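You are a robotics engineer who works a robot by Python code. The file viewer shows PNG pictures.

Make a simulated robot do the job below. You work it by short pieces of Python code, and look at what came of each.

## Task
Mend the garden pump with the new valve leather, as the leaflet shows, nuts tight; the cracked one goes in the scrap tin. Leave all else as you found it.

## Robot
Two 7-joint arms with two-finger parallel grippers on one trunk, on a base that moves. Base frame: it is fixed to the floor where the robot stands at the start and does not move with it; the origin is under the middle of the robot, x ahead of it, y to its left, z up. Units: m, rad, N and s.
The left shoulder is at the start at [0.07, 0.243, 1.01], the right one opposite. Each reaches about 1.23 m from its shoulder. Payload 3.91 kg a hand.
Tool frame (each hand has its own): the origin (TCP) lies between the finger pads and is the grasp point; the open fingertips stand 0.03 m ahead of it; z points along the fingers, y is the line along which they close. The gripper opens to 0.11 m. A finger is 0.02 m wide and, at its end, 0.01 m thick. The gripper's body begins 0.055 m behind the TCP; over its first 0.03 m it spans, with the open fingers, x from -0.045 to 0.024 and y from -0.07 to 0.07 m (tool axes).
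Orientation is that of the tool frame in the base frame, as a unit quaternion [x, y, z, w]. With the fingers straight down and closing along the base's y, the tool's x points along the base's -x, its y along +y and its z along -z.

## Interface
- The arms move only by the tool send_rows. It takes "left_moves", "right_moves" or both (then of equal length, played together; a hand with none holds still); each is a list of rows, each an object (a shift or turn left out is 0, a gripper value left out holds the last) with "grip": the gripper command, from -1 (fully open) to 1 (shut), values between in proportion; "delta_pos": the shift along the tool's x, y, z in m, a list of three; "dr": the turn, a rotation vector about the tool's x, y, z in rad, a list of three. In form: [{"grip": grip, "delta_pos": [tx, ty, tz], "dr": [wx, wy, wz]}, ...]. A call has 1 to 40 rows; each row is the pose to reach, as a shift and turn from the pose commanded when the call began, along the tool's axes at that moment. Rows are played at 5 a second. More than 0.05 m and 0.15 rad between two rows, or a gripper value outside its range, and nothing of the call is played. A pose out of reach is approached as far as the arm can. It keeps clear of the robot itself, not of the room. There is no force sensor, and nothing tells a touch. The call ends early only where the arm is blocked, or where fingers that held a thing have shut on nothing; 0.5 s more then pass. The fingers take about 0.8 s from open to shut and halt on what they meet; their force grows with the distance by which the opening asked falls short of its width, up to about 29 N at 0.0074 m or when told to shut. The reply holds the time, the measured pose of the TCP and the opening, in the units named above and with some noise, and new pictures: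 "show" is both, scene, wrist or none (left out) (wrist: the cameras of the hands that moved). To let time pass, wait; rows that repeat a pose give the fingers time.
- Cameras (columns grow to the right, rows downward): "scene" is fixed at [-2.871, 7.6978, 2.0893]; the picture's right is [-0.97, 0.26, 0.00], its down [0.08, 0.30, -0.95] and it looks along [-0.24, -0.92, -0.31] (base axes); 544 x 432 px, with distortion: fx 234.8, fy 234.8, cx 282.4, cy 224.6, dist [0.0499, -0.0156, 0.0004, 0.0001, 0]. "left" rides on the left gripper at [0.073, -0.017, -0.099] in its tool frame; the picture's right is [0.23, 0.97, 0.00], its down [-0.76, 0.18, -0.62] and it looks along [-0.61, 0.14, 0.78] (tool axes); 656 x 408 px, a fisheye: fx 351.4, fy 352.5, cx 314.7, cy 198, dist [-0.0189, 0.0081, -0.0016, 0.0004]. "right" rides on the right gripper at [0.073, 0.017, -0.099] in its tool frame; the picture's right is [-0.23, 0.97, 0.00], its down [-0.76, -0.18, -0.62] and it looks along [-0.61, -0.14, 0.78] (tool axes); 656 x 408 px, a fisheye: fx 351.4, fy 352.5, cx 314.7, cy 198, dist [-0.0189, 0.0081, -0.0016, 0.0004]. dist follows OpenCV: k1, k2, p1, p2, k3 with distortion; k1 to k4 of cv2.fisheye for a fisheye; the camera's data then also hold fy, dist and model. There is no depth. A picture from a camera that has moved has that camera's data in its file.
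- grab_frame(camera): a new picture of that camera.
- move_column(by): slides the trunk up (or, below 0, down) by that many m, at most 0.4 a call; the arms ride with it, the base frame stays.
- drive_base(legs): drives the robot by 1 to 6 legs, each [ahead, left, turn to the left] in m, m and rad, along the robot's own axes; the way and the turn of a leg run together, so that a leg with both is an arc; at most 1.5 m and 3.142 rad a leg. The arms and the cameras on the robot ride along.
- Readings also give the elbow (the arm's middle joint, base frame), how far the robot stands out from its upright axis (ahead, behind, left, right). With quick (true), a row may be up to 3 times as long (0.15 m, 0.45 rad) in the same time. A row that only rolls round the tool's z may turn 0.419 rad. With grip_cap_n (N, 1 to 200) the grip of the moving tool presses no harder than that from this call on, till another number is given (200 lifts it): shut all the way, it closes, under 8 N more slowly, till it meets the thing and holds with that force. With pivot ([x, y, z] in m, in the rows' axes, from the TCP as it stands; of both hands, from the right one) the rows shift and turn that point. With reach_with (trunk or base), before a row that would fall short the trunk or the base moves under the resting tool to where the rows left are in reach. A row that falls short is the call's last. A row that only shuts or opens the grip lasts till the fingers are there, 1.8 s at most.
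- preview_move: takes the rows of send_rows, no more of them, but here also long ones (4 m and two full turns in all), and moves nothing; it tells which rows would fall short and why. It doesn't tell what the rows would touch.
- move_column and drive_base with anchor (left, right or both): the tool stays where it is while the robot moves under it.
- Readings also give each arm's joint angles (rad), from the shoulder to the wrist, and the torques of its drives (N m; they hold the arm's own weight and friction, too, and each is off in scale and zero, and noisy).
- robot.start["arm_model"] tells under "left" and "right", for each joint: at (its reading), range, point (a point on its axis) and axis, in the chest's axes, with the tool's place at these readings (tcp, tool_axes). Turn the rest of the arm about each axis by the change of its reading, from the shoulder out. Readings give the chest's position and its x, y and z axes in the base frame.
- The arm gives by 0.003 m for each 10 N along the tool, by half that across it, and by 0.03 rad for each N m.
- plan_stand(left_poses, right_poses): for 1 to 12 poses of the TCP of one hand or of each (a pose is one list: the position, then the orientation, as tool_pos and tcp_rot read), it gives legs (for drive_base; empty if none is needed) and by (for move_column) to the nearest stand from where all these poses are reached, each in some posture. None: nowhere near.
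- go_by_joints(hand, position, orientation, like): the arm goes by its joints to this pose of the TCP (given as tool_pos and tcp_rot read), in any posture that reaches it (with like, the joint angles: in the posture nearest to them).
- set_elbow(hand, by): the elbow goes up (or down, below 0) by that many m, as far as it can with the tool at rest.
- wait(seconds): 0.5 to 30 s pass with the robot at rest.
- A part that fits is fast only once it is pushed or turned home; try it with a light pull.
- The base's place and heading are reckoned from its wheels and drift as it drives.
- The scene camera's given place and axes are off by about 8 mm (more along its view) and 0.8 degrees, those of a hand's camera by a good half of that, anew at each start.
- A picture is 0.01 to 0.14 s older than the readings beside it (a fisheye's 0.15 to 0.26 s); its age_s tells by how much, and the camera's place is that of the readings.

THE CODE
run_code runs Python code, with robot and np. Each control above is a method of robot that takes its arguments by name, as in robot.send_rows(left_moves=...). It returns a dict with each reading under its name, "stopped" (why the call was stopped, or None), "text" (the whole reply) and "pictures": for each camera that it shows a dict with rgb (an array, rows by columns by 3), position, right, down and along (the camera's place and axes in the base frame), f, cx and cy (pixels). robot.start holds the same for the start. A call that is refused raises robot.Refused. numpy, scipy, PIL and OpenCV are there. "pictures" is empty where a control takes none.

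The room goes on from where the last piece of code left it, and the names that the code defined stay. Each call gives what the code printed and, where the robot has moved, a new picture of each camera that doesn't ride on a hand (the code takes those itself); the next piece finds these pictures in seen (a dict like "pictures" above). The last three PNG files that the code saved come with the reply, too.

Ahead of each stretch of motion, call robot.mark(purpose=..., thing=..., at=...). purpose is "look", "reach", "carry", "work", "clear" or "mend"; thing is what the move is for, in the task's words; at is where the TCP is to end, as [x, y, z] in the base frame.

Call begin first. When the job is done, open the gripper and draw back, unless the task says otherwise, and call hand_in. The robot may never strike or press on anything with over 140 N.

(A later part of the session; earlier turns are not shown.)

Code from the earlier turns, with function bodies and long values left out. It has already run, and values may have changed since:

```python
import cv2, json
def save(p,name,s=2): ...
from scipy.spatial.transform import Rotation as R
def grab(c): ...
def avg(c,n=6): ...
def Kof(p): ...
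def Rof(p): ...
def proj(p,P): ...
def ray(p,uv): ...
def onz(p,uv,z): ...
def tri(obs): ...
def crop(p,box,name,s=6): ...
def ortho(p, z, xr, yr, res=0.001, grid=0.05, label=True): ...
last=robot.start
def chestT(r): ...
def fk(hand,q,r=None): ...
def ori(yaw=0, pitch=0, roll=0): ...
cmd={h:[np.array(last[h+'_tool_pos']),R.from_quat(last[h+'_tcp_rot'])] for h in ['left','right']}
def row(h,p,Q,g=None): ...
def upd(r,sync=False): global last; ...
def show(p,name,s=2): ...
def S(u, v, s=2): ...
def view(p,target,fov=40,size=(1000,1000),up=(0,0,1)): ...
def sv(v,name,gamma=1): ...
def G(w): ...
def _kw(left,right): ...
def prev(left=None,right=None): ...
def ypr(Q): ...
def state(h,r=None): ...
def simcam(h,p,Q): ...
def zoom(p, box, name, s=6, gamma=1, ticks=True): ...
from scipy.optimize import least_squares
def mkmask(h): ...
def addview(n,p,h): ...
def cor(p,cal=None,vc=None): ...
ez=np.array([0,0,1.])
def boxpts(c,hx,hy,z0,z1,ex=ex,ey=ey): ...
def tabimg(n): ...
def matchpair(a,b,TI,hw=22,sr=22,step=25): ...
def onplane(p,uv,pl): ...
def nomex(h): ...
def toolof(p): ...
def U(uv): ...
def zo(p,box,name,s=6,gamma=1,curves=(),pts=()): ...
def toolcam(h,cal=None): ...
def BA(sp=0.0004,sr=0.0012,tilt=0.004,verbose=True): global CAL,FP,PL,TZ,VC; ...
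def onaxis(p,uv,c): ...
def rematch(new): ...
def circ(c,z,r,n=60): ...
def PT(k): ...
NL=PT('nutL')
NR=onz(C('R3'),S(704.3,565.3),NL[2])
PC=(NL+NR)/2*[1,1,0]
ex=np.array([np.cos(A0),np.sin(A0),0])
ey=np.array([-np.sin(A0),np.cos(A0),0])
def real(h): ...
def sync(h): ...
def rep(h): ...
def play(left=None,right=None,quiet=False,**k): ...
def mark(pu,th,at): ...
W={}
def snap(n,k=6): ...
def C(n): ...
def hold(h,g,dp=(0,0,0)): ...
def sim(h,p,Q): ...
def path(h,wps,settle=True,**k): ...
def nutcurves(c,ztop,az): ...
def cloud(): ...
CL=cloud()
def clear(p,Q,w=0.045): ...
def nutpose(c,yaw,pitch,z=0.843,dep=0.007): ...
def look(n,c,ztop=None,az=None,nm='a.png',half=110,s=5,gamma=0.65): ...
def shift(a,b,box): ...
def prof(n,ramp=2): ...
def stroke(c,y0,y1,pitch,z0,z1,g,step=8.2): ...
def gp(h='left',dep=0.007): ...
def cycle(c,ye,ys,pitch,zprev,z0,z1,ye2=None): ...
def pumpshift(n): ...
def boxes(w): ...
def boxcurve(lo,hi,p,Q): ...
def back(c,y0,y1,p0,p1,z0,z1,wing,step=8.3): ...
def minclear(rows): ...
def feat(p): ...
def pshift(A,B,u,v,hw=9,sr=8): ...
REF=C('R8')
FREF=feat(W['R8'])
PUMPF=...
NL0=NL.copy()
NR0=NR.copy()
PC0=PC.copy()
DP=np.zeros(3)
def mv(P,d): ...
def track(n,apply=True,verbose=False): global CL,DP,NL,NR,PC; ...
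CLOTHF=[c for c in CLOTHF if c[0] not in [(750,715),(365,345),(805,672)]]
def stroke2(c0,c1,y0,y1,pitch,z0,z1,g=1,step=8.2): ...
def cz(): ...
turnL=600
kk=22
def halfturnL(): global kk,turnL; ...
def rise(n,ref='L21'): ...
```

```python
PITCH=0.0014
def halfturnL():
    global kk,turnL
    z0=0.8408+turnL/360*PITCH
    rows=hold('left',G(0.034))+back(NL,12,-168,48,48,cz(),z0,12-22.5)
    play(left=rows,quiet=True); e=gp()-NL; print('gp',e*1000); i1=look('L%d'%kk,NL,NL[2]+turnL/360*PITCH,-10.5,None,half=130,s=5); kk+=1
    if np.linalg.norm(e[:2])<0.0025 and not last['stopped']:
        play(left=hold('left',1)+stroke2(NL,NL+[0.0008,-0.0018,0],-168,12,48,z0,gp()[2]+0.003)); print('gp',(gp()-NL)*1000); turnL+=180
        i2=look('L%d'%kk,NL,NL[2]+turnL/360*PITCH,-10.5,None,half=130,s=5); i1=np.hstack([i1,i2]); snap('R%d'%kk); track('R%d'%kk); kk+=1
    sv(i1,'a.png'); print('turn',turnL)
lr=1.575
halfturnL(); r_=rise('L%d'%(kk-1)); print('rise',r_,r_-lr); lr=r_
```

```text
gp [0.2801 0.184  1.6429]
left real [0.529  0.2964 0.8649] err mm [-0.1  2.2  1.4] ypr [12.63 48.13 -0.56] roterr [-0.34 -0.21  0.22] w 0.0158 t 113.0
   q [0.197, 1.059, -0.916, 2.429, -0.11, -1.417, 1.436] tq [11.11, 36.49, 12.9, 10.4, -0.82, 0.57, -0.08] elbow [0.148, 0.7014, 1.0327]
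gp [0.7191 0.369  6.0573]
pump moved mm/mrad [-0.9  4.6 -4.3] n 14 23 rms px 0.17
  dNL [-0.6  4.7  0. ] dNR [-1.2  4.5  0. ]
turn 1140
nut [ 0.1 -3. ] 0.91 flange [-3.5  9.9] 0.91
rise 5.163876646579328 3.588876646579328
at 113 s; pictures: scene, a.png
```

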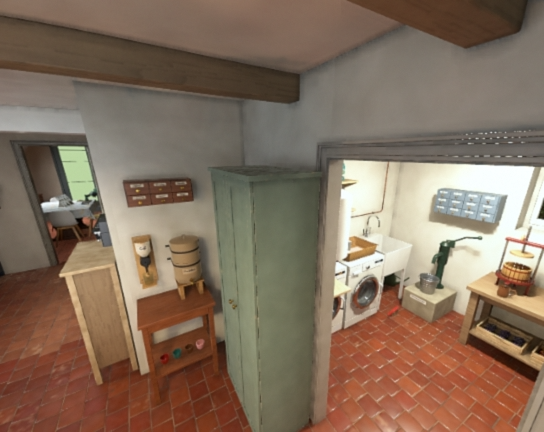

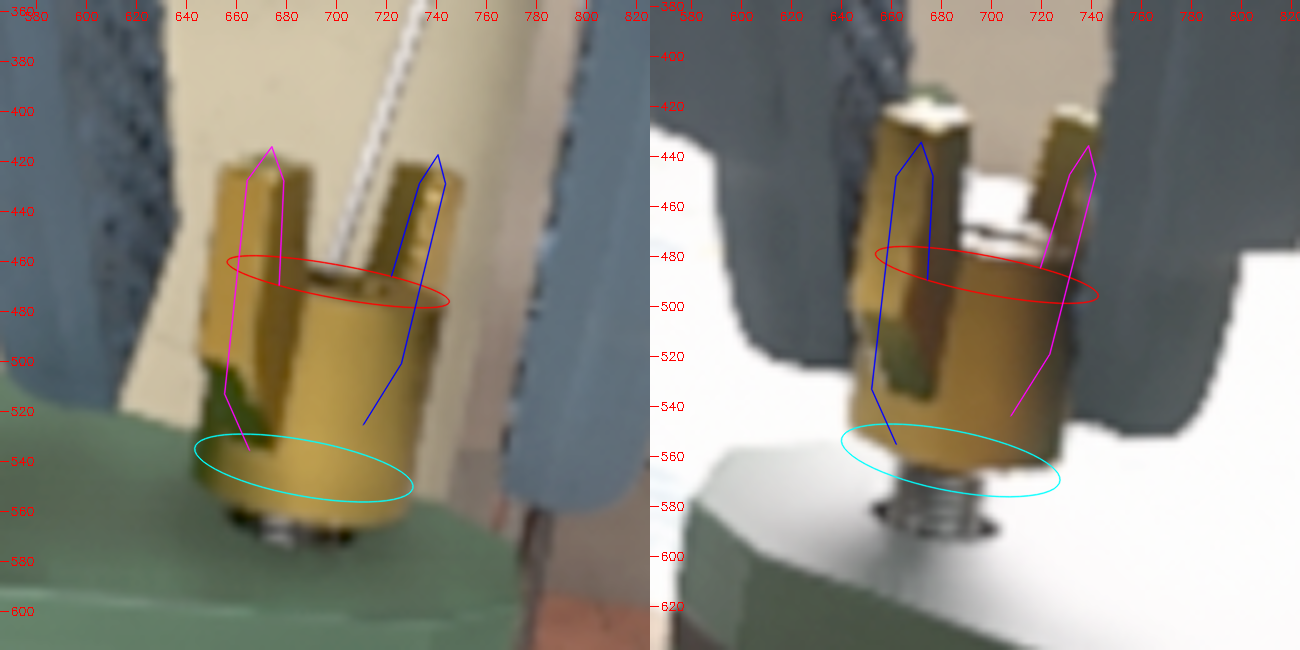

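```python
p0,Q0=cmd['left']; SPOT_L=PC+0.105*ey-0.058*ex
pd,Qd=nutpose(SPOT_L,12,48,0.7928)
pl=path('left',[(p0+[0,0.0007,0.012],None,None,0.004),(p0+[0,0.0007,0.026],None,None,0.01),(pd+0.06*ez,Qd),(pd+0.012*ez,None,None,0.02),(pd,None,None,0.006)],v=0.022,blend=0.6)
print(len(pl),minclear(pl)); r=prev(pl)
if 'short' not in r['text']:
    mark('carry','left wing nut',pd); play(left=pl); print(gp(),SPOT_L)
    look('L30',SPOT_L+0.793*ez,0.7783+0.016,-10.5,'a.png',half=160,s=5); a=snap('R30'); track('R30'); zoom(a,(0,340,600,816),'b.png',4,0.7)
```

```text
15 (9.4, 'body', 0)
every row is in reach
left real [0.464  0.3119 0.8105] err mm [0.7 0.3 2.3] ypr [12.18 48.14 -0.31] roterr [-0.17 -0.18 -0.05] w 0.0158 t 116.1
   q [0.038, 1.121, -0.96, 2.423, -0.288, -1.335, 1.557] tq [6.67, 39.84, 9.22, 10.2, -0.63, -0.02, -0.16] elbow [0.099, 0.7169, 1.049]
[0.4808 0.3154 0.7951] [0.48   0.3152 0.    ]
pump moved mm/mrad [-0.9  4.7 -2.4] n 13 23 rms px 0.18
  dNL [-0.7  4.8 -0. ] dNR [-1.1  4.7 -0. ]
at 116 s; pictures: scene, a.png, b.png
```

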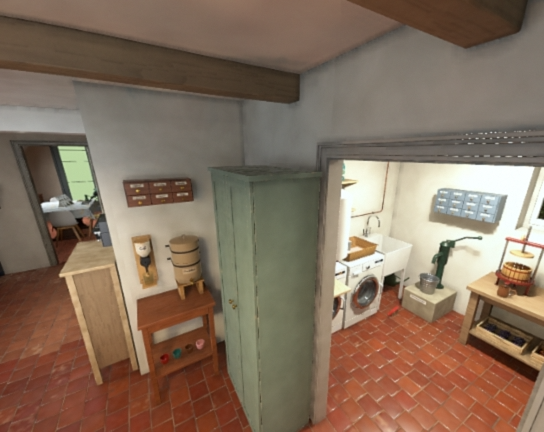

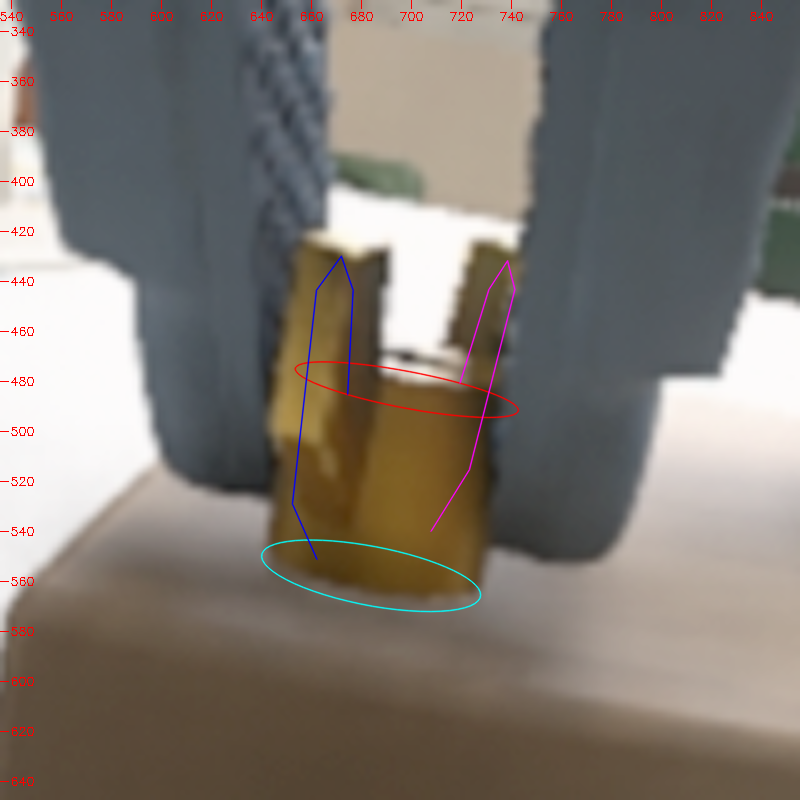

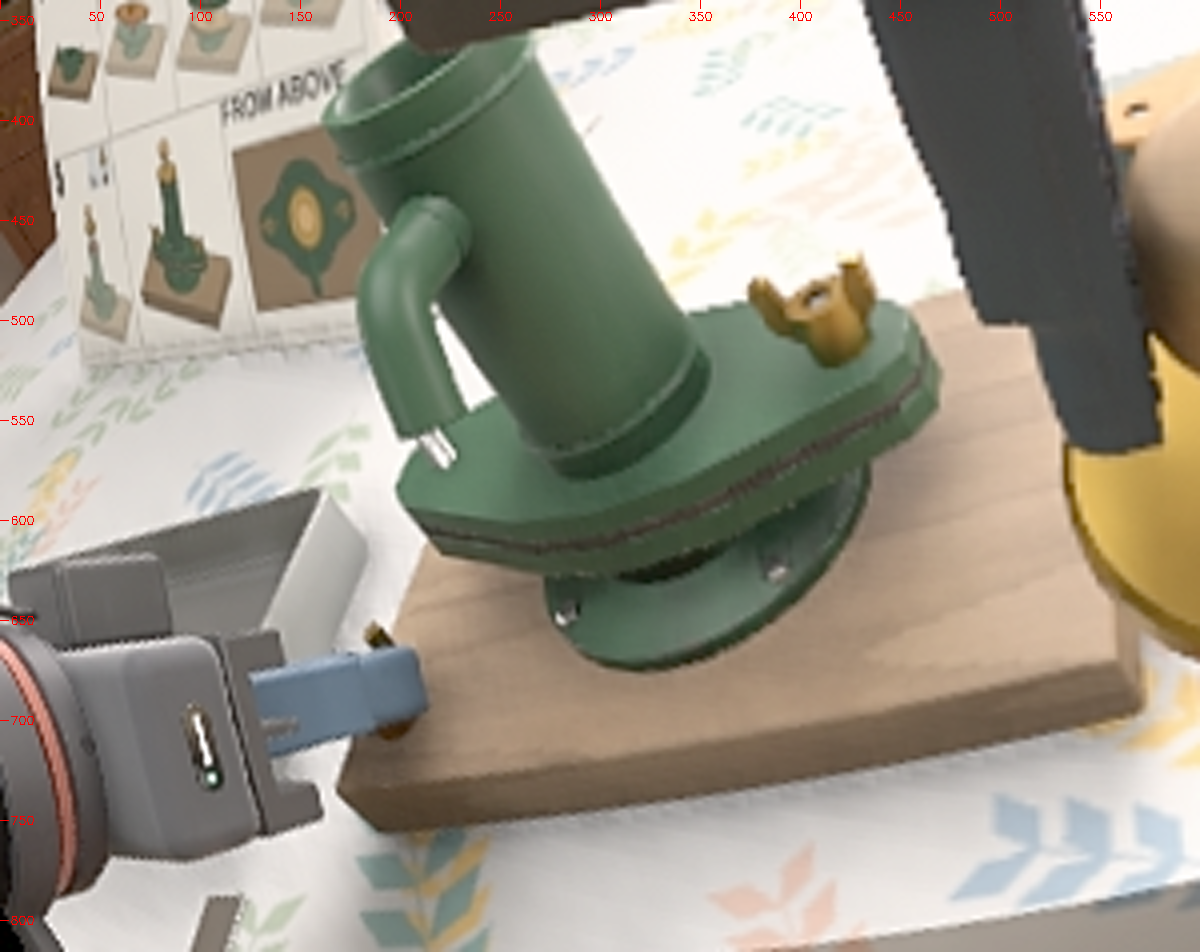

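```python
_boxes=boxes
def boxes(w):
    b=_boxes(w); b['cam']=([0.06,-0.04,-0.135],[0.105,0.003,-0.087]); b['brk']=([0.03,-0.035,-0.16],[0.09,0.005,-0.11]); return b
p,Q=toolof(W['L21']); bx=boxes(0.016)
zo(C('R21'),(0,400,300,816),'a.png',5,0.7,[boxcurve(*bx[n],p,Q) for n in ('body','cam','brk')])
PR=-46
for ph,w in ((-88,0.031),(-86,0.031),(-70,0.038),(-50,0.043),(0,0.043),(60,0.043),(86,0.03),(94,0.031)): print(ph,clear(*nutpose(NR,-73.8+ph,PR),w))
PARK2=(np.array([0.505,-0.13,0.95]),ori(34,20,10))
c=sim('right',*PARK2); print(c['position'],U(proj(c,np.array([NL,NR,PC+0.944*ez,PC+0.875*ez-0.065*ex]))).round())
p0,Q0=cmd['left']; pg,Qg=nutpose(NR,-54.7,PR,0.842)
wl=[(p0+0.1*ez-0.01*ex,ori(8,40)),(PC-0.07*ex+0.03*ey+1.02*ez,ori(-15,5)),(pg+0.1*ez-0.03*ey-0.02*ex,ori(-45,-35)),(pg,Qg)]
seq=[w+(0,) for w in wl]+[nutpose(NR,y,PR)+(0,) for y in (-20,20,-20,-50,-74,-100,-130,-160,-130,-100,-74,-50,-20,20)]
r=prev(left=seq,right=[PARK2+(1,)])
```

```text
-88 {'body': 8.9, 'bump': 45.2, 'back': 53.2, 'cam': 29.0, 'f1': 58.6, 'f2': 8.1, 't1': 58.3, 't2': 14.3, 'brk': 51.7}
-86 {'body': 10.3, 'bump': 48.0, 'back': 55.8, 'cam': 30.4, 'f1': 58.6, 'f2': 8.5, 't1': 58.2, 't2': 14.2, 'brk': 53.3}
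-70 {'body': 24.2, 'bump': 70.0, 'back': 73.0, 'cam': 41.6, 'f1': 61.9, 'f2': 11.2, 't1': 58.5, 't2': 9.2, 'brk': 65.0}
-50 {'body': 46.6, 'bump': 95.9, 'back': 91.2, 'cam': 53.6, 'f1': 62.1, 'f2': 22.4, 't1': 54.9, 't2': 11.3, 'brk': 77.1}
0 {'body': 81.7, 'bump': 120.1, 'back': 115.3, 'cam': 70.7, 'f1': 49.1, 'f2': 49.2, 't1': 34.7, 't2': 34.8, 'brk': 94.5}
60 {'body': 46.0, 'bump': 91.0, 'back': 82.1, 'cam': 63.9, 'f1': 15.5, 'f2': 63.5, 't1': 8.1, 't2': 58.3, 'brk': 82.2}
86 {'body': 17.8, 'bump': 67.0, 'back': 57.1, 'cam': 54.6, 'f1': 9.1, 'f2': 58.2, 't1': 14.7, 't2': 57.7, 'brk': 69.1}
94 {'body': 8.9, 'bump': 58.5, 'back': 49.5, 'cam': 50.4, 'f1': 7.2, 'f2': 58.2, 't1': 14.2, 't2': 58.2, 'brk': 63.7}
[ 0.4141 -0.1962  1.0221] [[195. 474.]
 [329. 459.]
 [180. 336.]
 [173. 494.]]
left hand would fall short: row 1, 2, 3 (row 1: joint 4 at its end (1 is at the shoulder); short by 0.035 m and 0.052 rad; another posture of the arm reaches the last pose; with reach_with the robot looks for a place from which the rows are in reach)
at 116 s; pictures: scene, a.png
```

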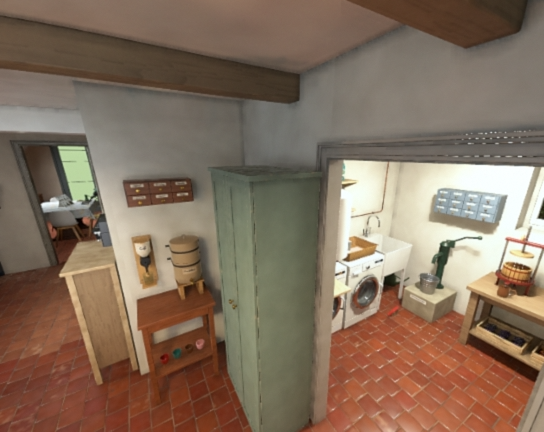

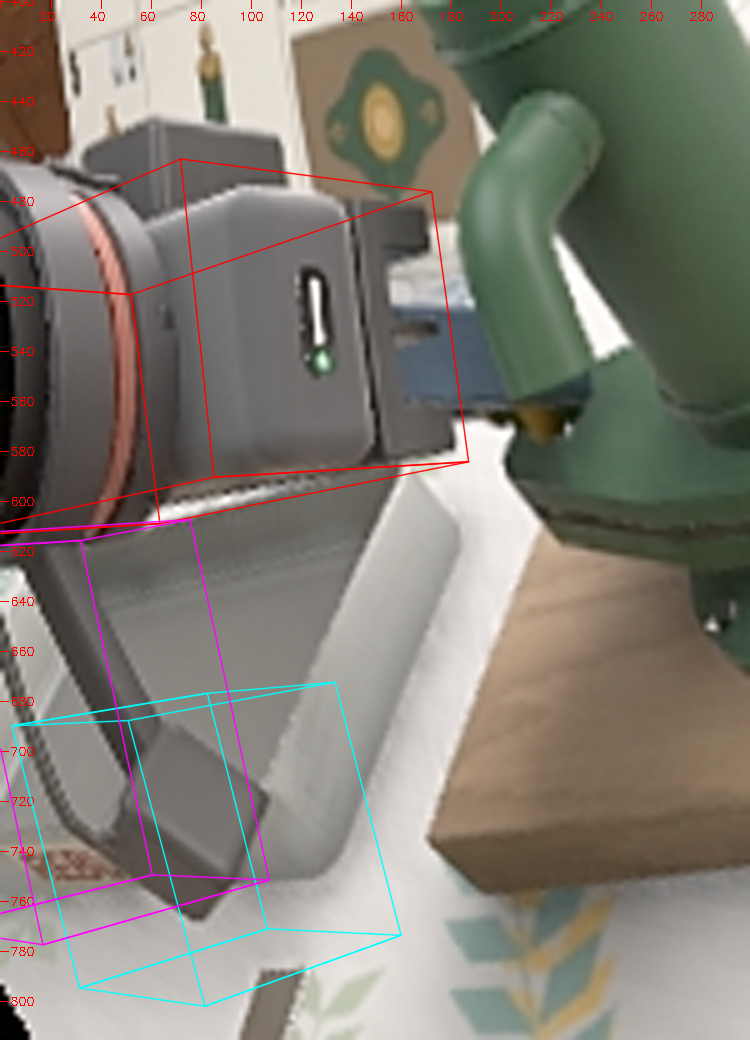

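```python
g=G(0.034)
wl=[([0.472,0.326,0.865],ori(8,33),g),([0.52,0.335,0.955],ori(-5,10)),([0.575,0.27,1.012],ori(-20,-8)),([0.615,0.17,0.99],ori(-38,-25)),(pg+0.05*ez-0.015*ey+0.005*ex,ori(-54.7,-43)),(pg,Qg,g,0.015)]
pl=path('left',wl,v=0.03,w=0.135,blend=0.8,start=cmd['left']+[g]); print(len(pl),minclear(pl))
pr=path('right',[PARK2],v=0.02,blend=1)
r=prev(pl,pr)
if 'short' not in r['text'] and minclear(pl)[0]>12:
    mark('clear','left wing nut',cmd['left'][0]); play(left=hold('left',g))
    i0=look('L31',SPOT_L+0.793*ez,0.7783+0.016,-10.5,None,half=130,s=5); SPOT_L=gp()*[1,1,0]; DP_L=DP.copy()
    mark('reach','right wing nut',pg); play(pl,pr); print('gp',(gp()-NR)*1000)
    i1=look('L32',NR,NR[2],-77.2,None,half=130,s=5); sv(np.hstack([i0,i1]),'a.png'); show(snap('R32',10),'b.png')
```

```text
23 (19.4, 't2', 7)
every row is in reach
left real [0.4646 0.3127 0.8107] err mm [1.3 1.  2.5] ypr [12.38 48.2  -0.65] roterr [-0.38 -0.29 -0.1 ] w 0.034 t 116.7
   q [0.037, 1.119, -0.96, 2.423, -0.288, -1.335, 1.557] tq [8.08, 41.61, 11.04, 10.58, -1.0, -0.03, -0.03] elbow [0.1, 0.7174, 1.049]
left real [0.596  0.1487 0.8606] err mm [1.6 0.6 2.6] ypr [-54.53 -45.71   0.24] roterr [-0.14 -0.31 -0.01] w 0.034 t 121.4
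   q [1.515, 0.457, -2.107, 1.841, 1.691, -1.768, 0.456] tq [32.84, 2.46, 20.08, 1.73, -0.11, -0.69, -0.1] elbow [0.5673, 0.4534, 1.264]
right real [ 0.5068 -0.1279  0.9517] err mm [1.8 2.1 1.7] ypr [34.23 19.74  9.89] roterr [-0.23  0.16  0.19] w 0.0332 t 121.4
   q [1.288, 1.028, -1.737, 2.464, -2.173, 1.077, -2.234] tq [32.15, 7.56, 15.94, 7.68, -0.27, -0.29, -0.23] elbow [0.368, -0.6877, 1.2188]
gp [1.6678 0.6057 1.0025]
at 121 s; pictures: scene, a.png, b.png
```

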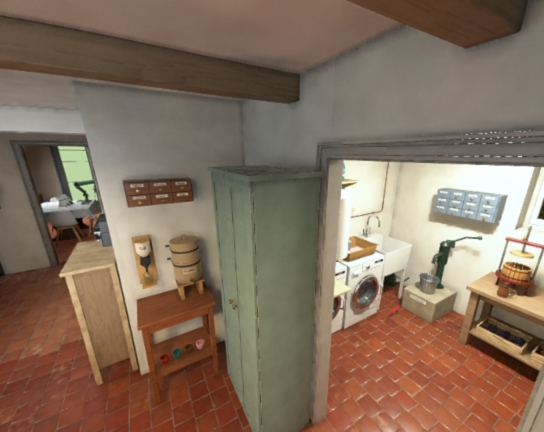

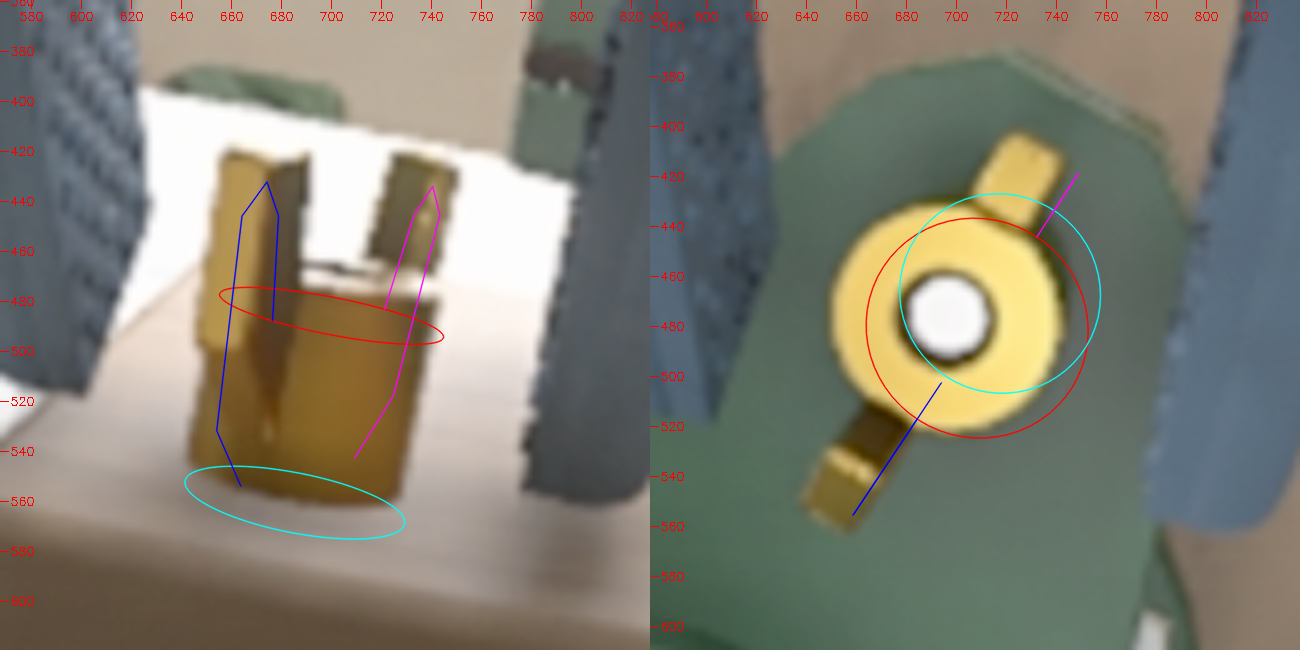

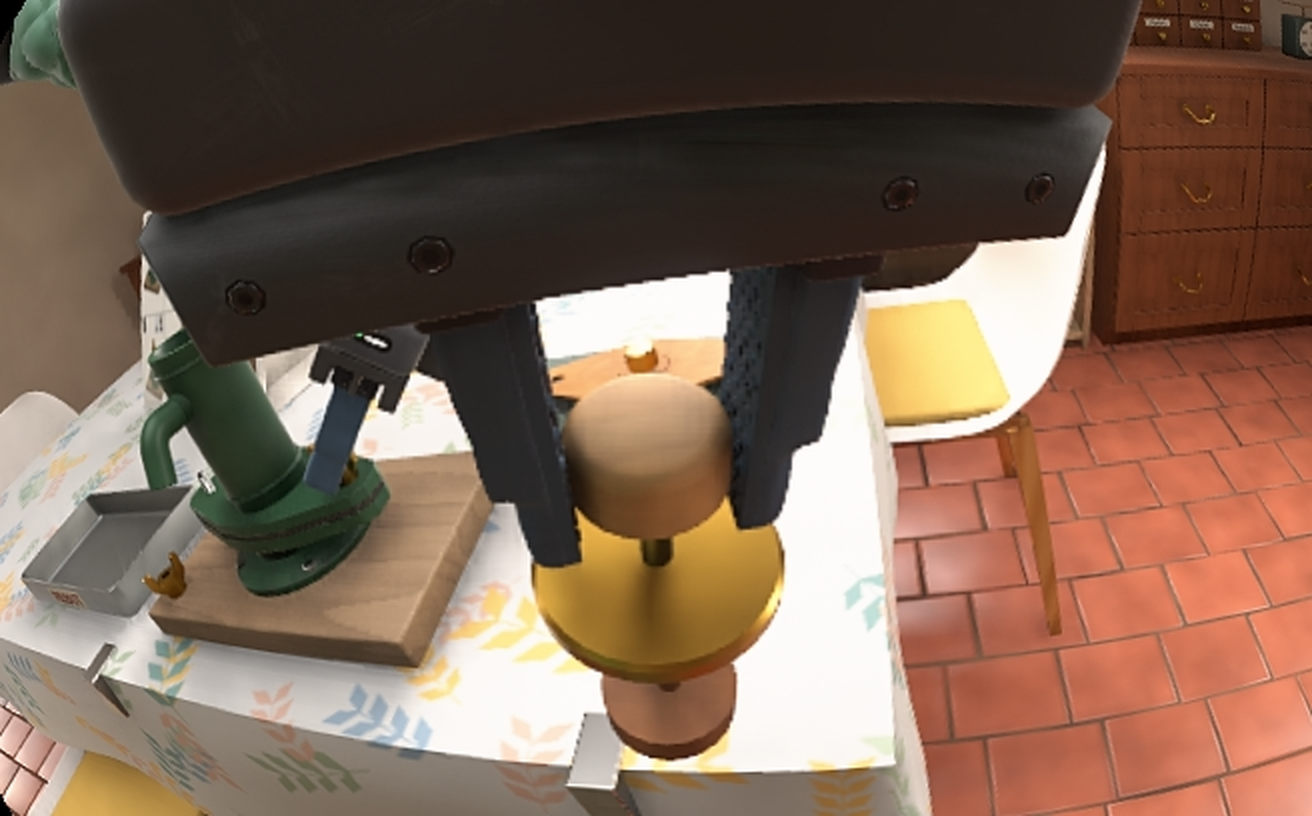

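```python
def findcirc(p,c,z,radii,sr=0.005,res=0.0001):
    hw=sr+max(radii)+0.002
    im=ortho(p,z,(c[0]-hw,c[0]+hw),(c[1]-hw,c[1]+hw),res,0).astype(np.float32); im=cv2.GaussianBlur(np.log(im+15),(0,0),2)
    gx=cv2.Sobel(im,cv2.CV_32F,1,0); gy=cv2.Sobel(im,cv2.CV_32F,0,1)
    a=(gx*gx-gy*gy).sum(-1); b=(2*gx*gy).sum(-1); m=np.hypot(a,b); k=1/(m+0.02); a*=k; b*=k
    n=int(max(radii)/res)+6; X,Y=np.meshgrid(np.arange(-n,n+1),np.arange(-n,n+1)); rr=np.hypot(X,Y)+1e-6
    w=sum(np.exp(-0.5*((rr-r/res)/1.5)**2)/(r/res) for r in radii); w/=w.sum()
    s=cv2.filter2D(a,-1,(w*(X*X-Y*Y)/rr**2).astype(np.float32))+cv2.filter2D(b,-1,(w*2*X*Y/rr**2).astype(np.float32))
    m0=int((hw-sr)/res); sub=s[m0:-m0,m0:-m0]; i,j=np.unravel_index(sub.argmax(),sub.shape)
    return np.array([c[0]+hw-(i+m0)*res,c[1]+hw-(j+m0)*res,z]),float(sub.max())
def cgp(): return cmd['left'][0]+cmd['left'][1].apply([0,0,0.023])
def centre(n,c,z):
    f,q=findcirc(C(n),c,z,(0.0037,0.009)); d=(f-gp())*[1,1,0]; print('nut seen',f,'q',round(q,2),'nut-hand mm',(d*1000).round(1)); return f,cgp()*[1,1,0]+d,q
f,c_mid,q=centre('L32',NR,NR[2]); print((c_mid-NR)[:2]*1000)
mark('work','right wing nut',nutpose(c_mid,20,PR,0.841)[0])
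play(left=[nutpose(c_mid,-54.7,PR,0.8412)+(1,)]+stroke2(c_mid,c_mid,-54.7,20,PR,0.8412,0.8415,step=7.5)); turnR=75; print('gp',(gp()-NR)*1000)
i0=look('L33',f,NR[2],20-22.5,None,half=130,s=5)
play(left=hold('left',G(0.034)),quiet=True); snap('L34'); f,c_end,q=centre('L34',f,NR[2]); print((c_end-NR)[:2]*1000,'gp',(gp()-NR)*1000)
i1=look('L34',f,NR[2],20-22.5,None,half=130,s=5); sv(np.hstack([i0,i1]),'a.png'); zoom(snap('R34'),(0,300,600,760),'b.png',3,0.7);
```

```text
nut seen [0.5869 0.163  0.8435] q 0.93 nut-hand mm [ 0.4  0.8 -0. ]
[0.4322 0.7943]
left real [0.599  0.1671 0.8589] err mm [-1.8 -1.   1.4] ypr [ 19.6  -46.19  -0.38] roterr [-0.31  0.09 -0.13] w 0.0159 t 124.6
   q [1.403, 0.757, -1.939, 1.789, 2.129, -1.34, 1.176] tq [29.66, 10.3, 18.69, -0.24, -0.86, -0.85, -0.07] elbow [0.4799, 0.5887, 1.2308]
gp [-1.447  -0.2242 -0.5236]
nut seen [0.5838 0.1626 0.8435] q 0.9 nut-hand mm [-1.3 -1.7  0. ]
[-0.8332 -0.8943] gp [ 0.2654  2.6886 -0.2604]
at 125 s; pictures: scene, a.png, b.png
```

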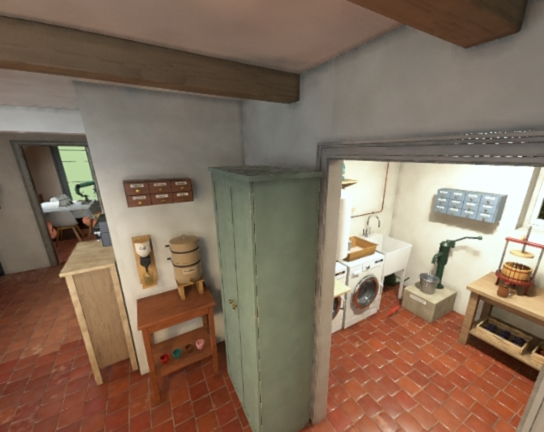

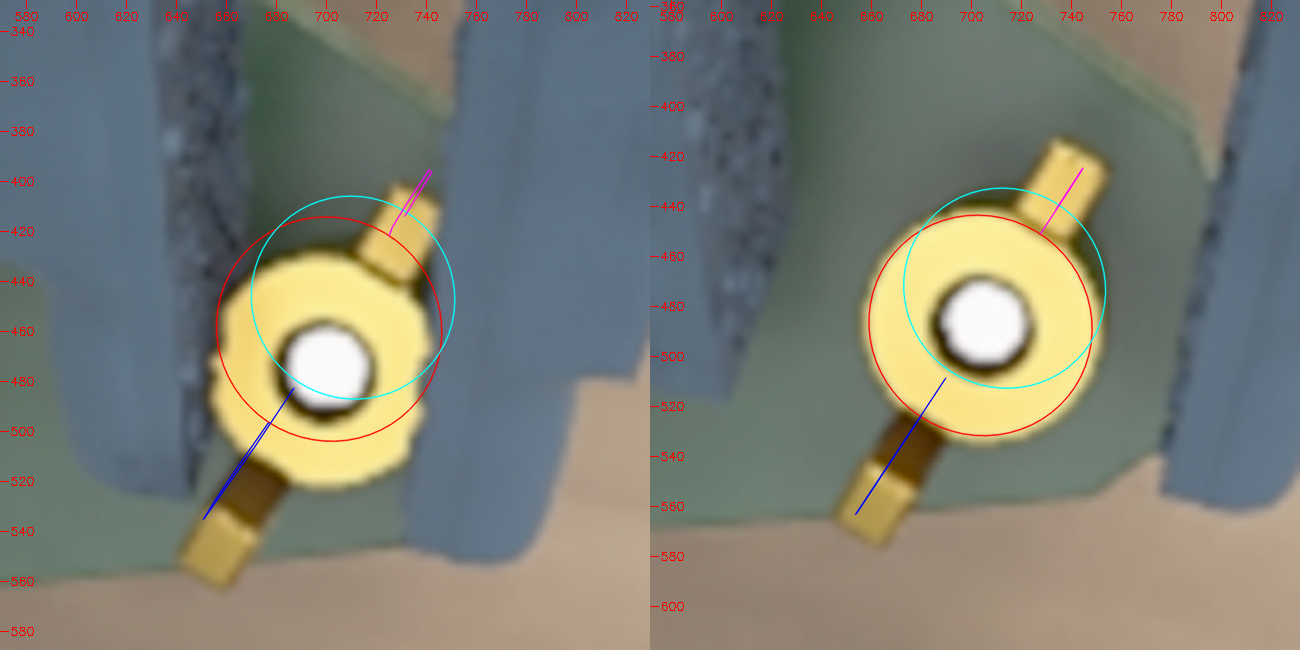

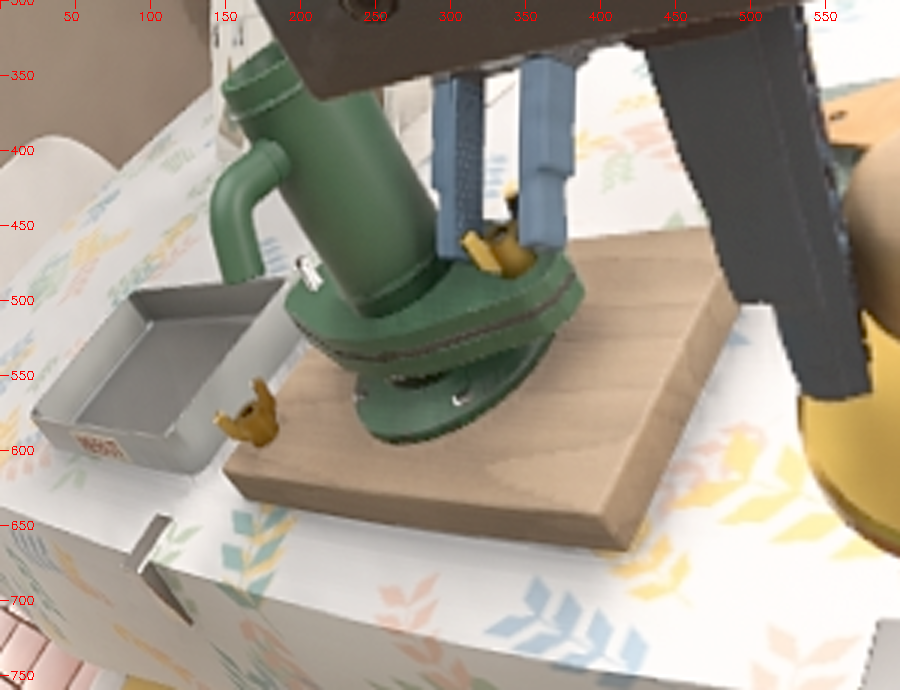

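```python
kk=35; c_start=c_mid.copy(); fR=f.copy()
def back2(c0,c1,y0,y1,pitch,z0,z1,wing):
    rows=back(c0,y0,y1,pitch,pitch,z0,z1,wing); ss=prof(len(rows))
    return [(p+(c1-c0)*[1,1,0]*s,Q,g) for (p,Q,g),s in zip(rows,ss)]
def halfturnR(pull=0.0007,release=True):
    global kk,turnR,c_start,c_end,fR
    dz=turnR/360*PITCH; z0=0.8412+dz; ims=[]
    play(left=back2(cgp(),c_start,20,-160,PR,cz(),z0,-2.5),quiet=True); snap('L%d'%kk,3); f,cs,q=centre('L%d'%kk,fR,NR[2]+dz); print('z',gp()[2]); ims.append(look('L%d'%kk,f,f[2],-2.5,None,half=130,s=3)); snap('R%d'%kk,3); kk+=1
    if last['stopped'] or q<0.5 or np.linalg.norm(cs-c_start)>0.004: print('CHECK'); return ims,False
    c_start=c_start+0.8*(cs-c_start)
    play(left=[nutpose(c_start,-160,PR,z0)+(1,)]+stroke2(c_start,c_end,-160,20,PR,z0,z0+pull)); turnR+=180; dz=turnR/360*PITCH; print('turn',turnR,'z',gp()[2])
    ok=not last['stopped'] and abs(last['left_width']-0.016)<0.0012
    if ok and release:
        play(left=hold('left',G(0.034)),quiet=True); snap('L%d'%kk,3); f,ce,q=centre('L%d'%kk,fR,NR[2]+dz)
        if q>0.5: c_end=c_end+0.7*(ce-c_end); fR=f
    ims.append(look('L%d'%kk,fR,NR[2]+dz,-2.5,None,half=130,s=3)); snap('R%d'%kk,3); kk+=1
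    return ims,ok
ims,ok=halfturnR(); sv(np.hstack(ims),'a.png'); zoom(W['R35'],(0,300,600,760),'b.png',3,0.7);
```

```text
nut seen [0.5847 0.1632 0.8438] q 0.91 nut-hand mm [ 0.4 -2.4  0. ]
z 0.8431820736637925
left real [0.6013 0.1669 0.8591] err mm [1.7 0.5 0.9] ypr [ 19.99 -45.74  -0.04] roterr [ 0.06 -0.26  0.03] w 0.0157 t 137.2
   q [1.37, 0.77, -1.89, 1.794, 2.098, -1.363, 1.203] tq [28.7, 8.32, 19.42, 2.95, 0.59, -0.42, -0.19] elbow [0.4694, 0.5899, 1.2159]
turn 255 z 0.843055531154021
nut seen [0.5858 0.1615 0.8445] q 0.89 nut-hand mm [-0.1 -0.3  0. ]
at 138 s; pictures: scene, a.png, b.png
```

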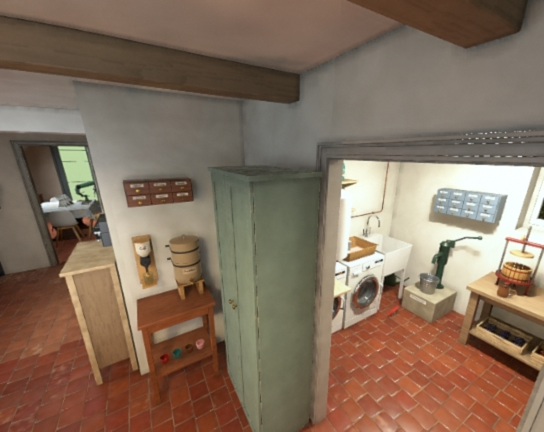

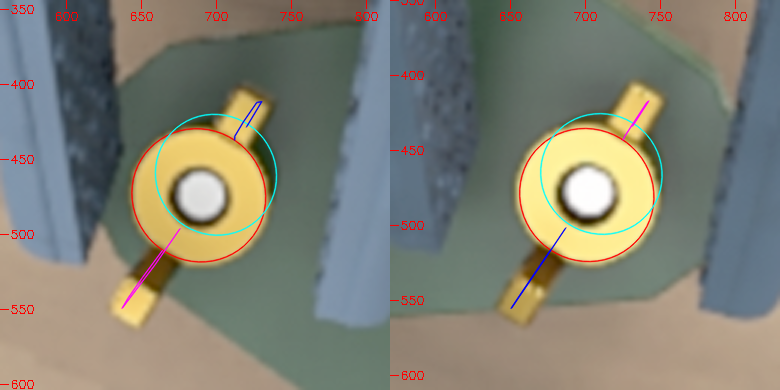

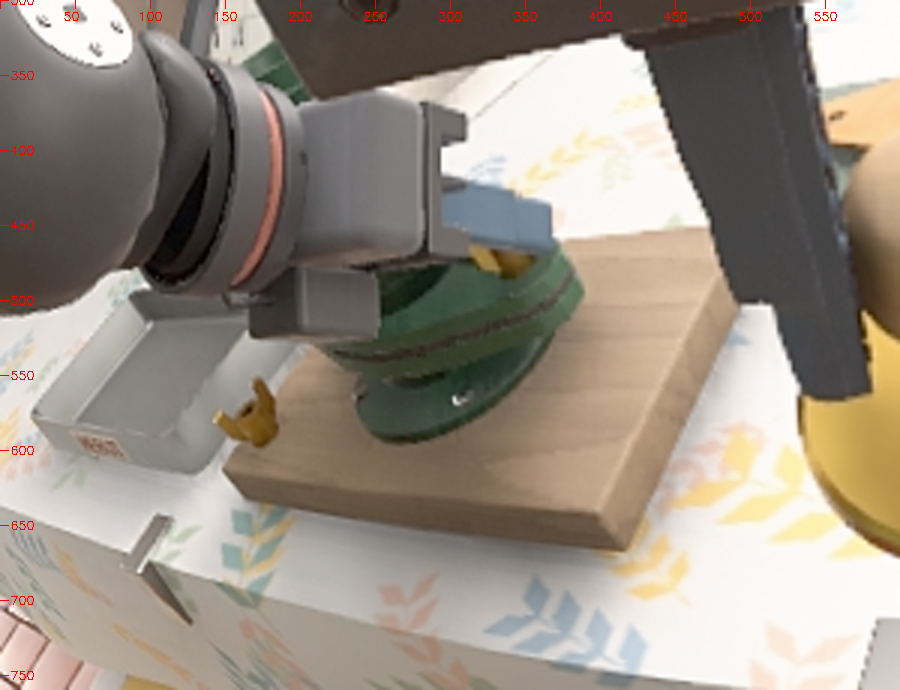

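```python
rowsim=[]
for i in range(4):
    ims,ok=halfturnR(); rowsim+=ims
    if not ok: break
while len(rowsim)%4: rowsim.append(np.zeros_like(rowsim[0]))
sv(np.vstack([np.hstack(rowsim[i:i+4]) for i in range(0,len(rowsim),4)]),'a.png'); show(W['R%d'%(kk-1)],'b.png',1.5)
```

```text
nut seen [0.5855 0.1619 0.8445] q 0.91 nut-hand mm [-0.1 -0.1 -0. ]
z 0.8447780538342614
left real [0.6    0.1668 0.8623] err mm [0.5 0.7 3.4] ypr [ 20.18 -45.92  -0.08] roterr [-0.03 -0.1   0.24] w 0.0156 t 150.6
   q [1.354, 0.775, -1.868, 1.796, 2.091, -1.374, 1.211] tq [29.49, 8.8, 20.19, 4.36, 0.73, -1.23, -0.24] elbow [0.4691, 0.5963, 1.2125]
turn 435 z 0.8462632945778321
nut seen [0.5848 0.1599 0.8452] q 0.92 nut-hand mm [ 1.7 -1.5  0. ]
nut seen [0.5873 0.1603 0.8452] q 0.9 nut-hand mm [ 0.1 -1.2  0. ]
z 0.8440679872437145
left real [0.6009 0.1673 0.8617] err mm [0.2 2.3 2.1] ypr [ 19.94 -46.03  -0.17] roterr [-0.12 -0.01  0.06] w 0.0159 t 162.7
   q [1.356, 0.77, -1.871, 1.791, 2.096, -1.375, 1.203] tq [29.02, 5.02, 20.46, 3.4, 0.54, -0.01, -0.21] elbow [0.471, 0.5971, 1.2133]
turn 615 z 0.845716618499186
nut seen [0.5842 0.1617 0.8459] q 0.88 nut-hand mm [-0.8  0.9  0. ]
nut seen [0.5874 0.1622 0.8459] q 0.88 nut-hand mm [0.5 0.2 0. ]
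z 0.8448818410941002
left real [0.6001 0.1664 0.8619] err mm [-0.   0.7  1.7] ypr [ 19.85 -46.1   -0.49] roterr [-0.35 -0.02  0.2 ] w 0.0159 t 175.0
   q [1.34, 0.777, -1.848, 1.794, 2.086, -1.382, 1.211] tq [29.68, 9.55, 21.26, 2.39, 0.45, -0.61, -0.2] elbow [0.467, 0.5965, 1.2086]
turn 795 z 0.8459961371492779
nut seen [0.5853 0.161  0.8466] q 0.87 nut-hand mm [-0.1 -0.6  0. ]
nut seen [0.5863 0.1639 0.8466] q 0.88 nut-hand mm [-0.6  0.6  0. ]
z 0.8465419352687233
left real [0.5994 0.1657 0.8631] err mm [-0.7  0.5  2.1] ypr [ 19.69 -46.04  -0.18] roterr [-0.13 -0.   -0.18] w 0.0158 t 188.6
   q [1.368, 0.77, -1.881, 1.794, 2.105, -1.374, 1.203] tq [30.37, 6.81, 20.92, 1.35, -0.46, 0.3, -0.27] elbow [0.4739, 0.5912, 1.2153]
turn 975 z 0.8471213795172418
nut seen [0.5852 0.1609 0.8473] q 0.85 nut-hand mm [-0. -0.  0.]
at 189 s; pictures: scene, a.png, b.png
```

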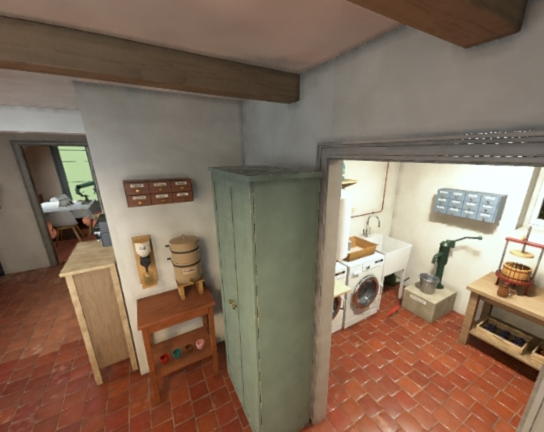

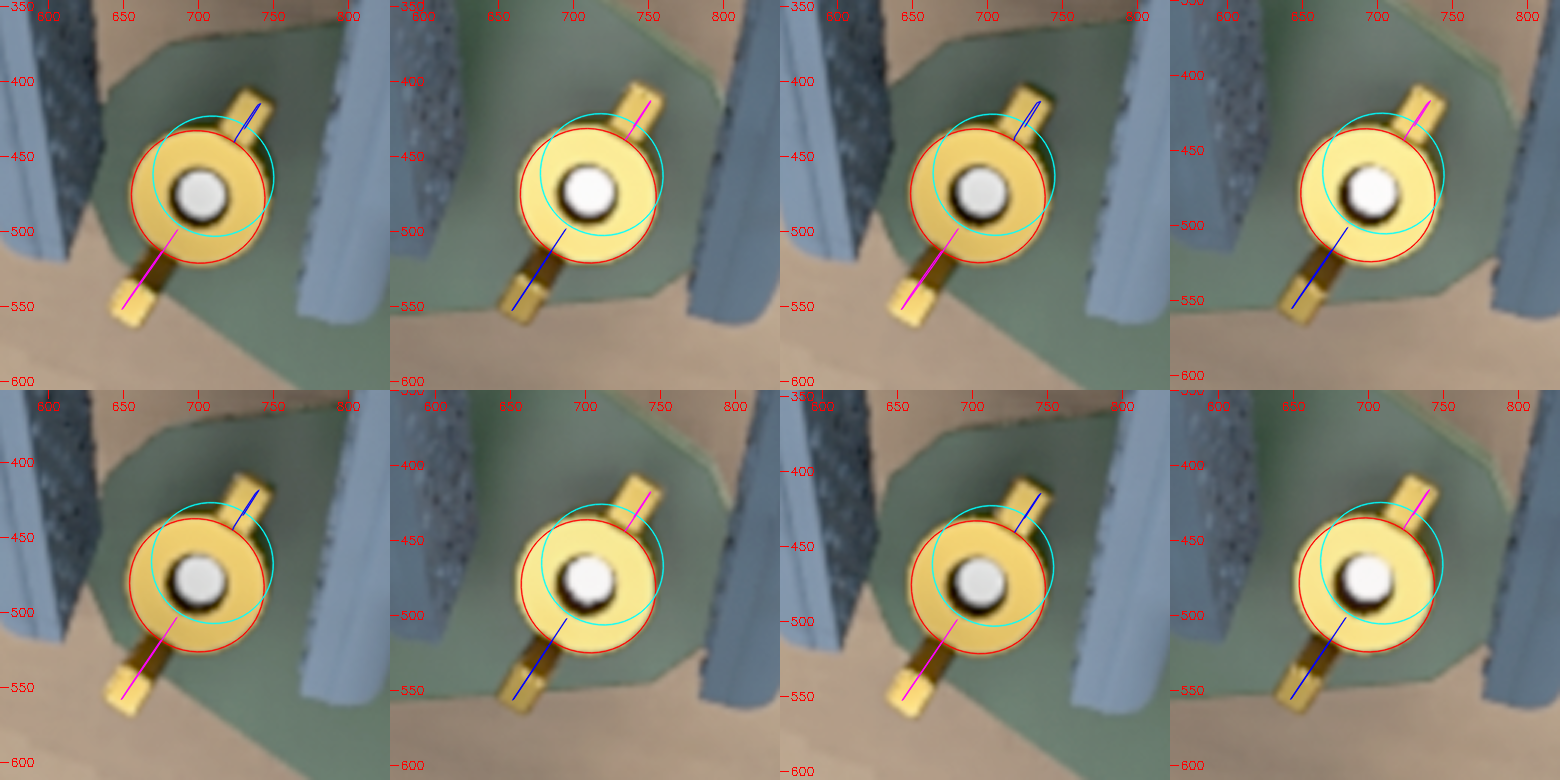

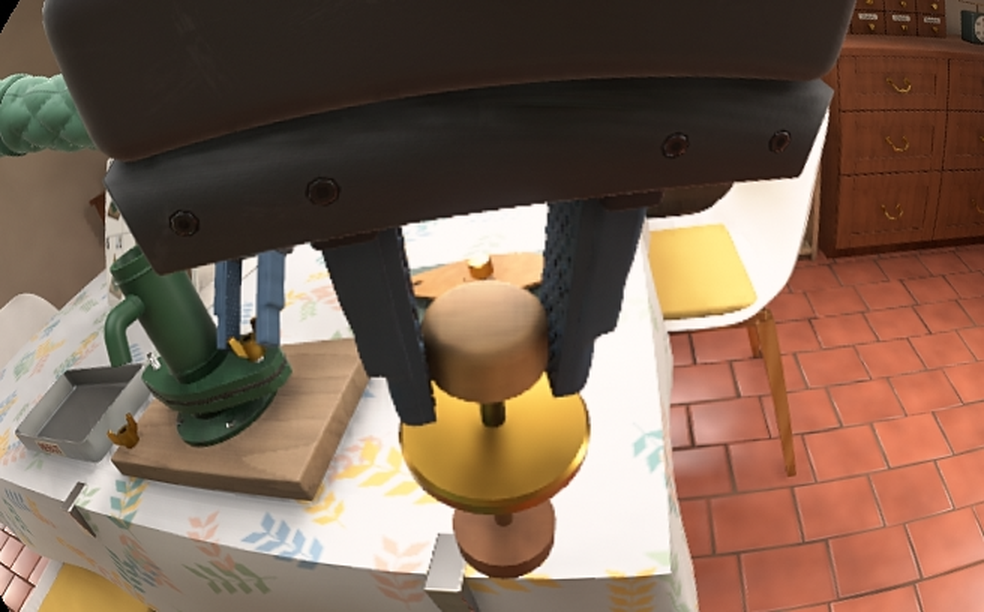

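```python
ims,ok=halfturnR(pull=0.0045,release=False); sv(np.hstack(ims),'a.png')
sv(np.hstack([zoom(W['R%d'%k],(280,400,400,520),None,10,0.7) for k in (kk-3,kk-1)]),'b.png'); print(kk)
```

```text
nut seen [0.587  0.1618 0.8473] q 0.86 nut-hand mm [ 1.1 -0.7  0. ]
z 0.8463082318520315
left real [0.6003 0.1673 0.8674] err mm [0.2 2.1 2. ] ypr [ 19.83 -45.8   -0.5 ] roterr [-0.26 -0.3   0.19] w 0.0155 t 200.5
   q [1.372, 0.777, -1.88, 1.803, 2.103, -1.367, 1.208] tq [30.47, 8.07, 20.98, 2.85, 0.32, -0.58, -0.19] elbow [0.474, 0.5969, 1.2175]
turn 1155 z 0.8514071447167183
47
at 201 s; pictures: scene, a.png, b.png
```

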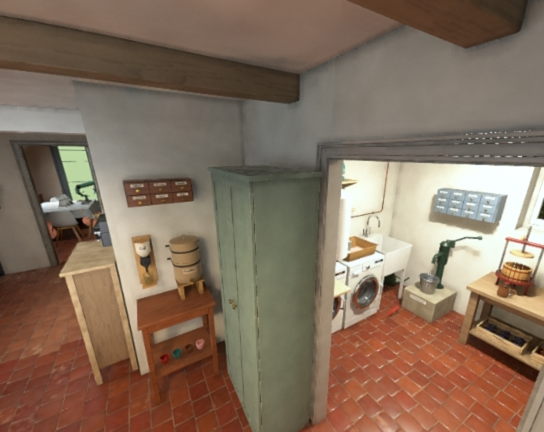

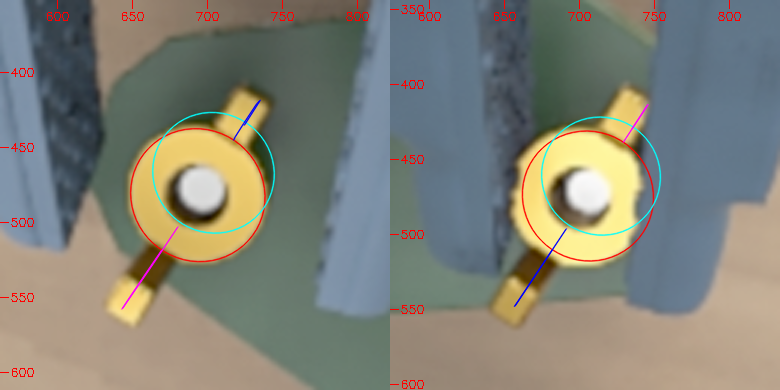

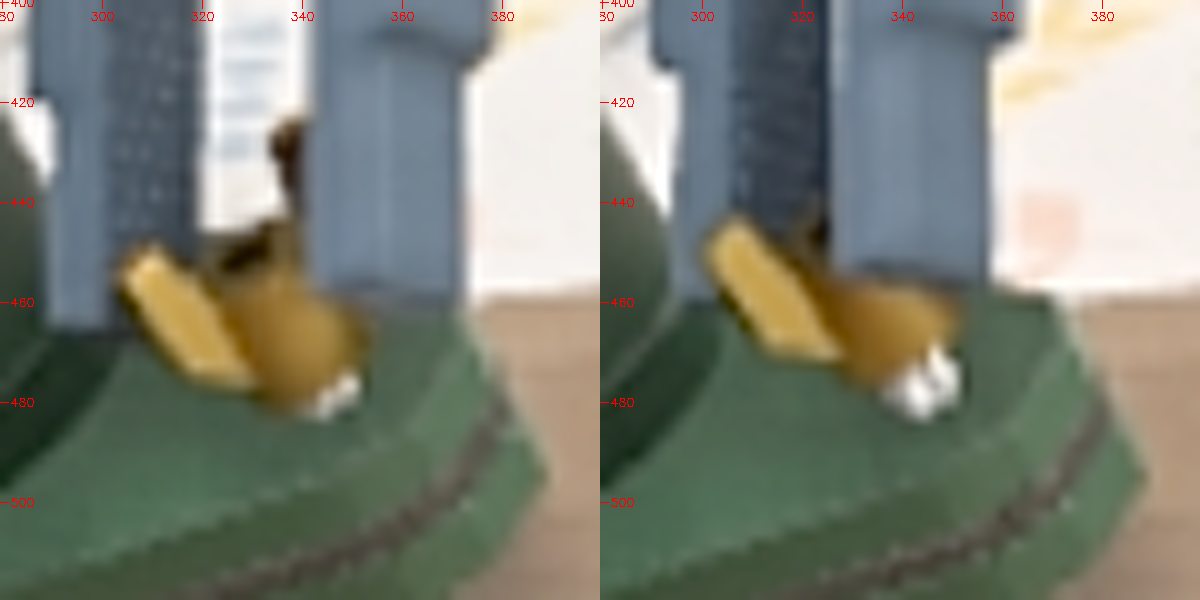

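```python
p0,Q0=cmd['left']; SPOT_R=PC-0.105*ey+0.056*ex
pd,Qd=nutpose(SPOT_R,20,PR,0.792)
pl=path('left',[(p0+[0,0.0003,0.012],None,None,0.004),(p0+[0,0.0003,0.026],None,None,0.01),(pd+0.06*ez,Qd),(pd+0.012*ez,None,None,0.02),(pd,None,None,0.006)],v=0.022,blend=0.6)
print(len(pl),minclear(pl)); r=prev(pl)
if 'short' not in r['text']:
    mark('carry','right wing nut',pd); play(left=pl); print(gp(),SPOT_R)
    look('L47',SPOT_R+0.793*ez,0.7783+0.016,-2.5,'a.png',half=160,s=4); a=snap('R47'); zo(a,(120,340,540,700),'b.png',5,0.7,nutcurves(gp(),0.7783+0.0155,-2.5)[1:2])
```

```text
15 (8.5, 'body', 1)
every row is in reach
left real [0.6651 0.1528 0.8131] err mm [1.5 1.7 5.1] ypr [ 19.97 -46.    -0.01] roterr [-0.    0.   -0.03] w 0.0155 t 203.7
   q [1.319, 0.658, -1.876, 1.571, 2.119, -1.403, 1.1] tq [27.92, 5.41, 15.49, 0.8, -1.13, 0.89, -0.2] elbow [0.5033, 0.546, 1.1888]
[0.6495 0.1471 0.7971] [0.648  0.1454 0.    ]
at 204 s; pictures: scene, a.png, b.png
```

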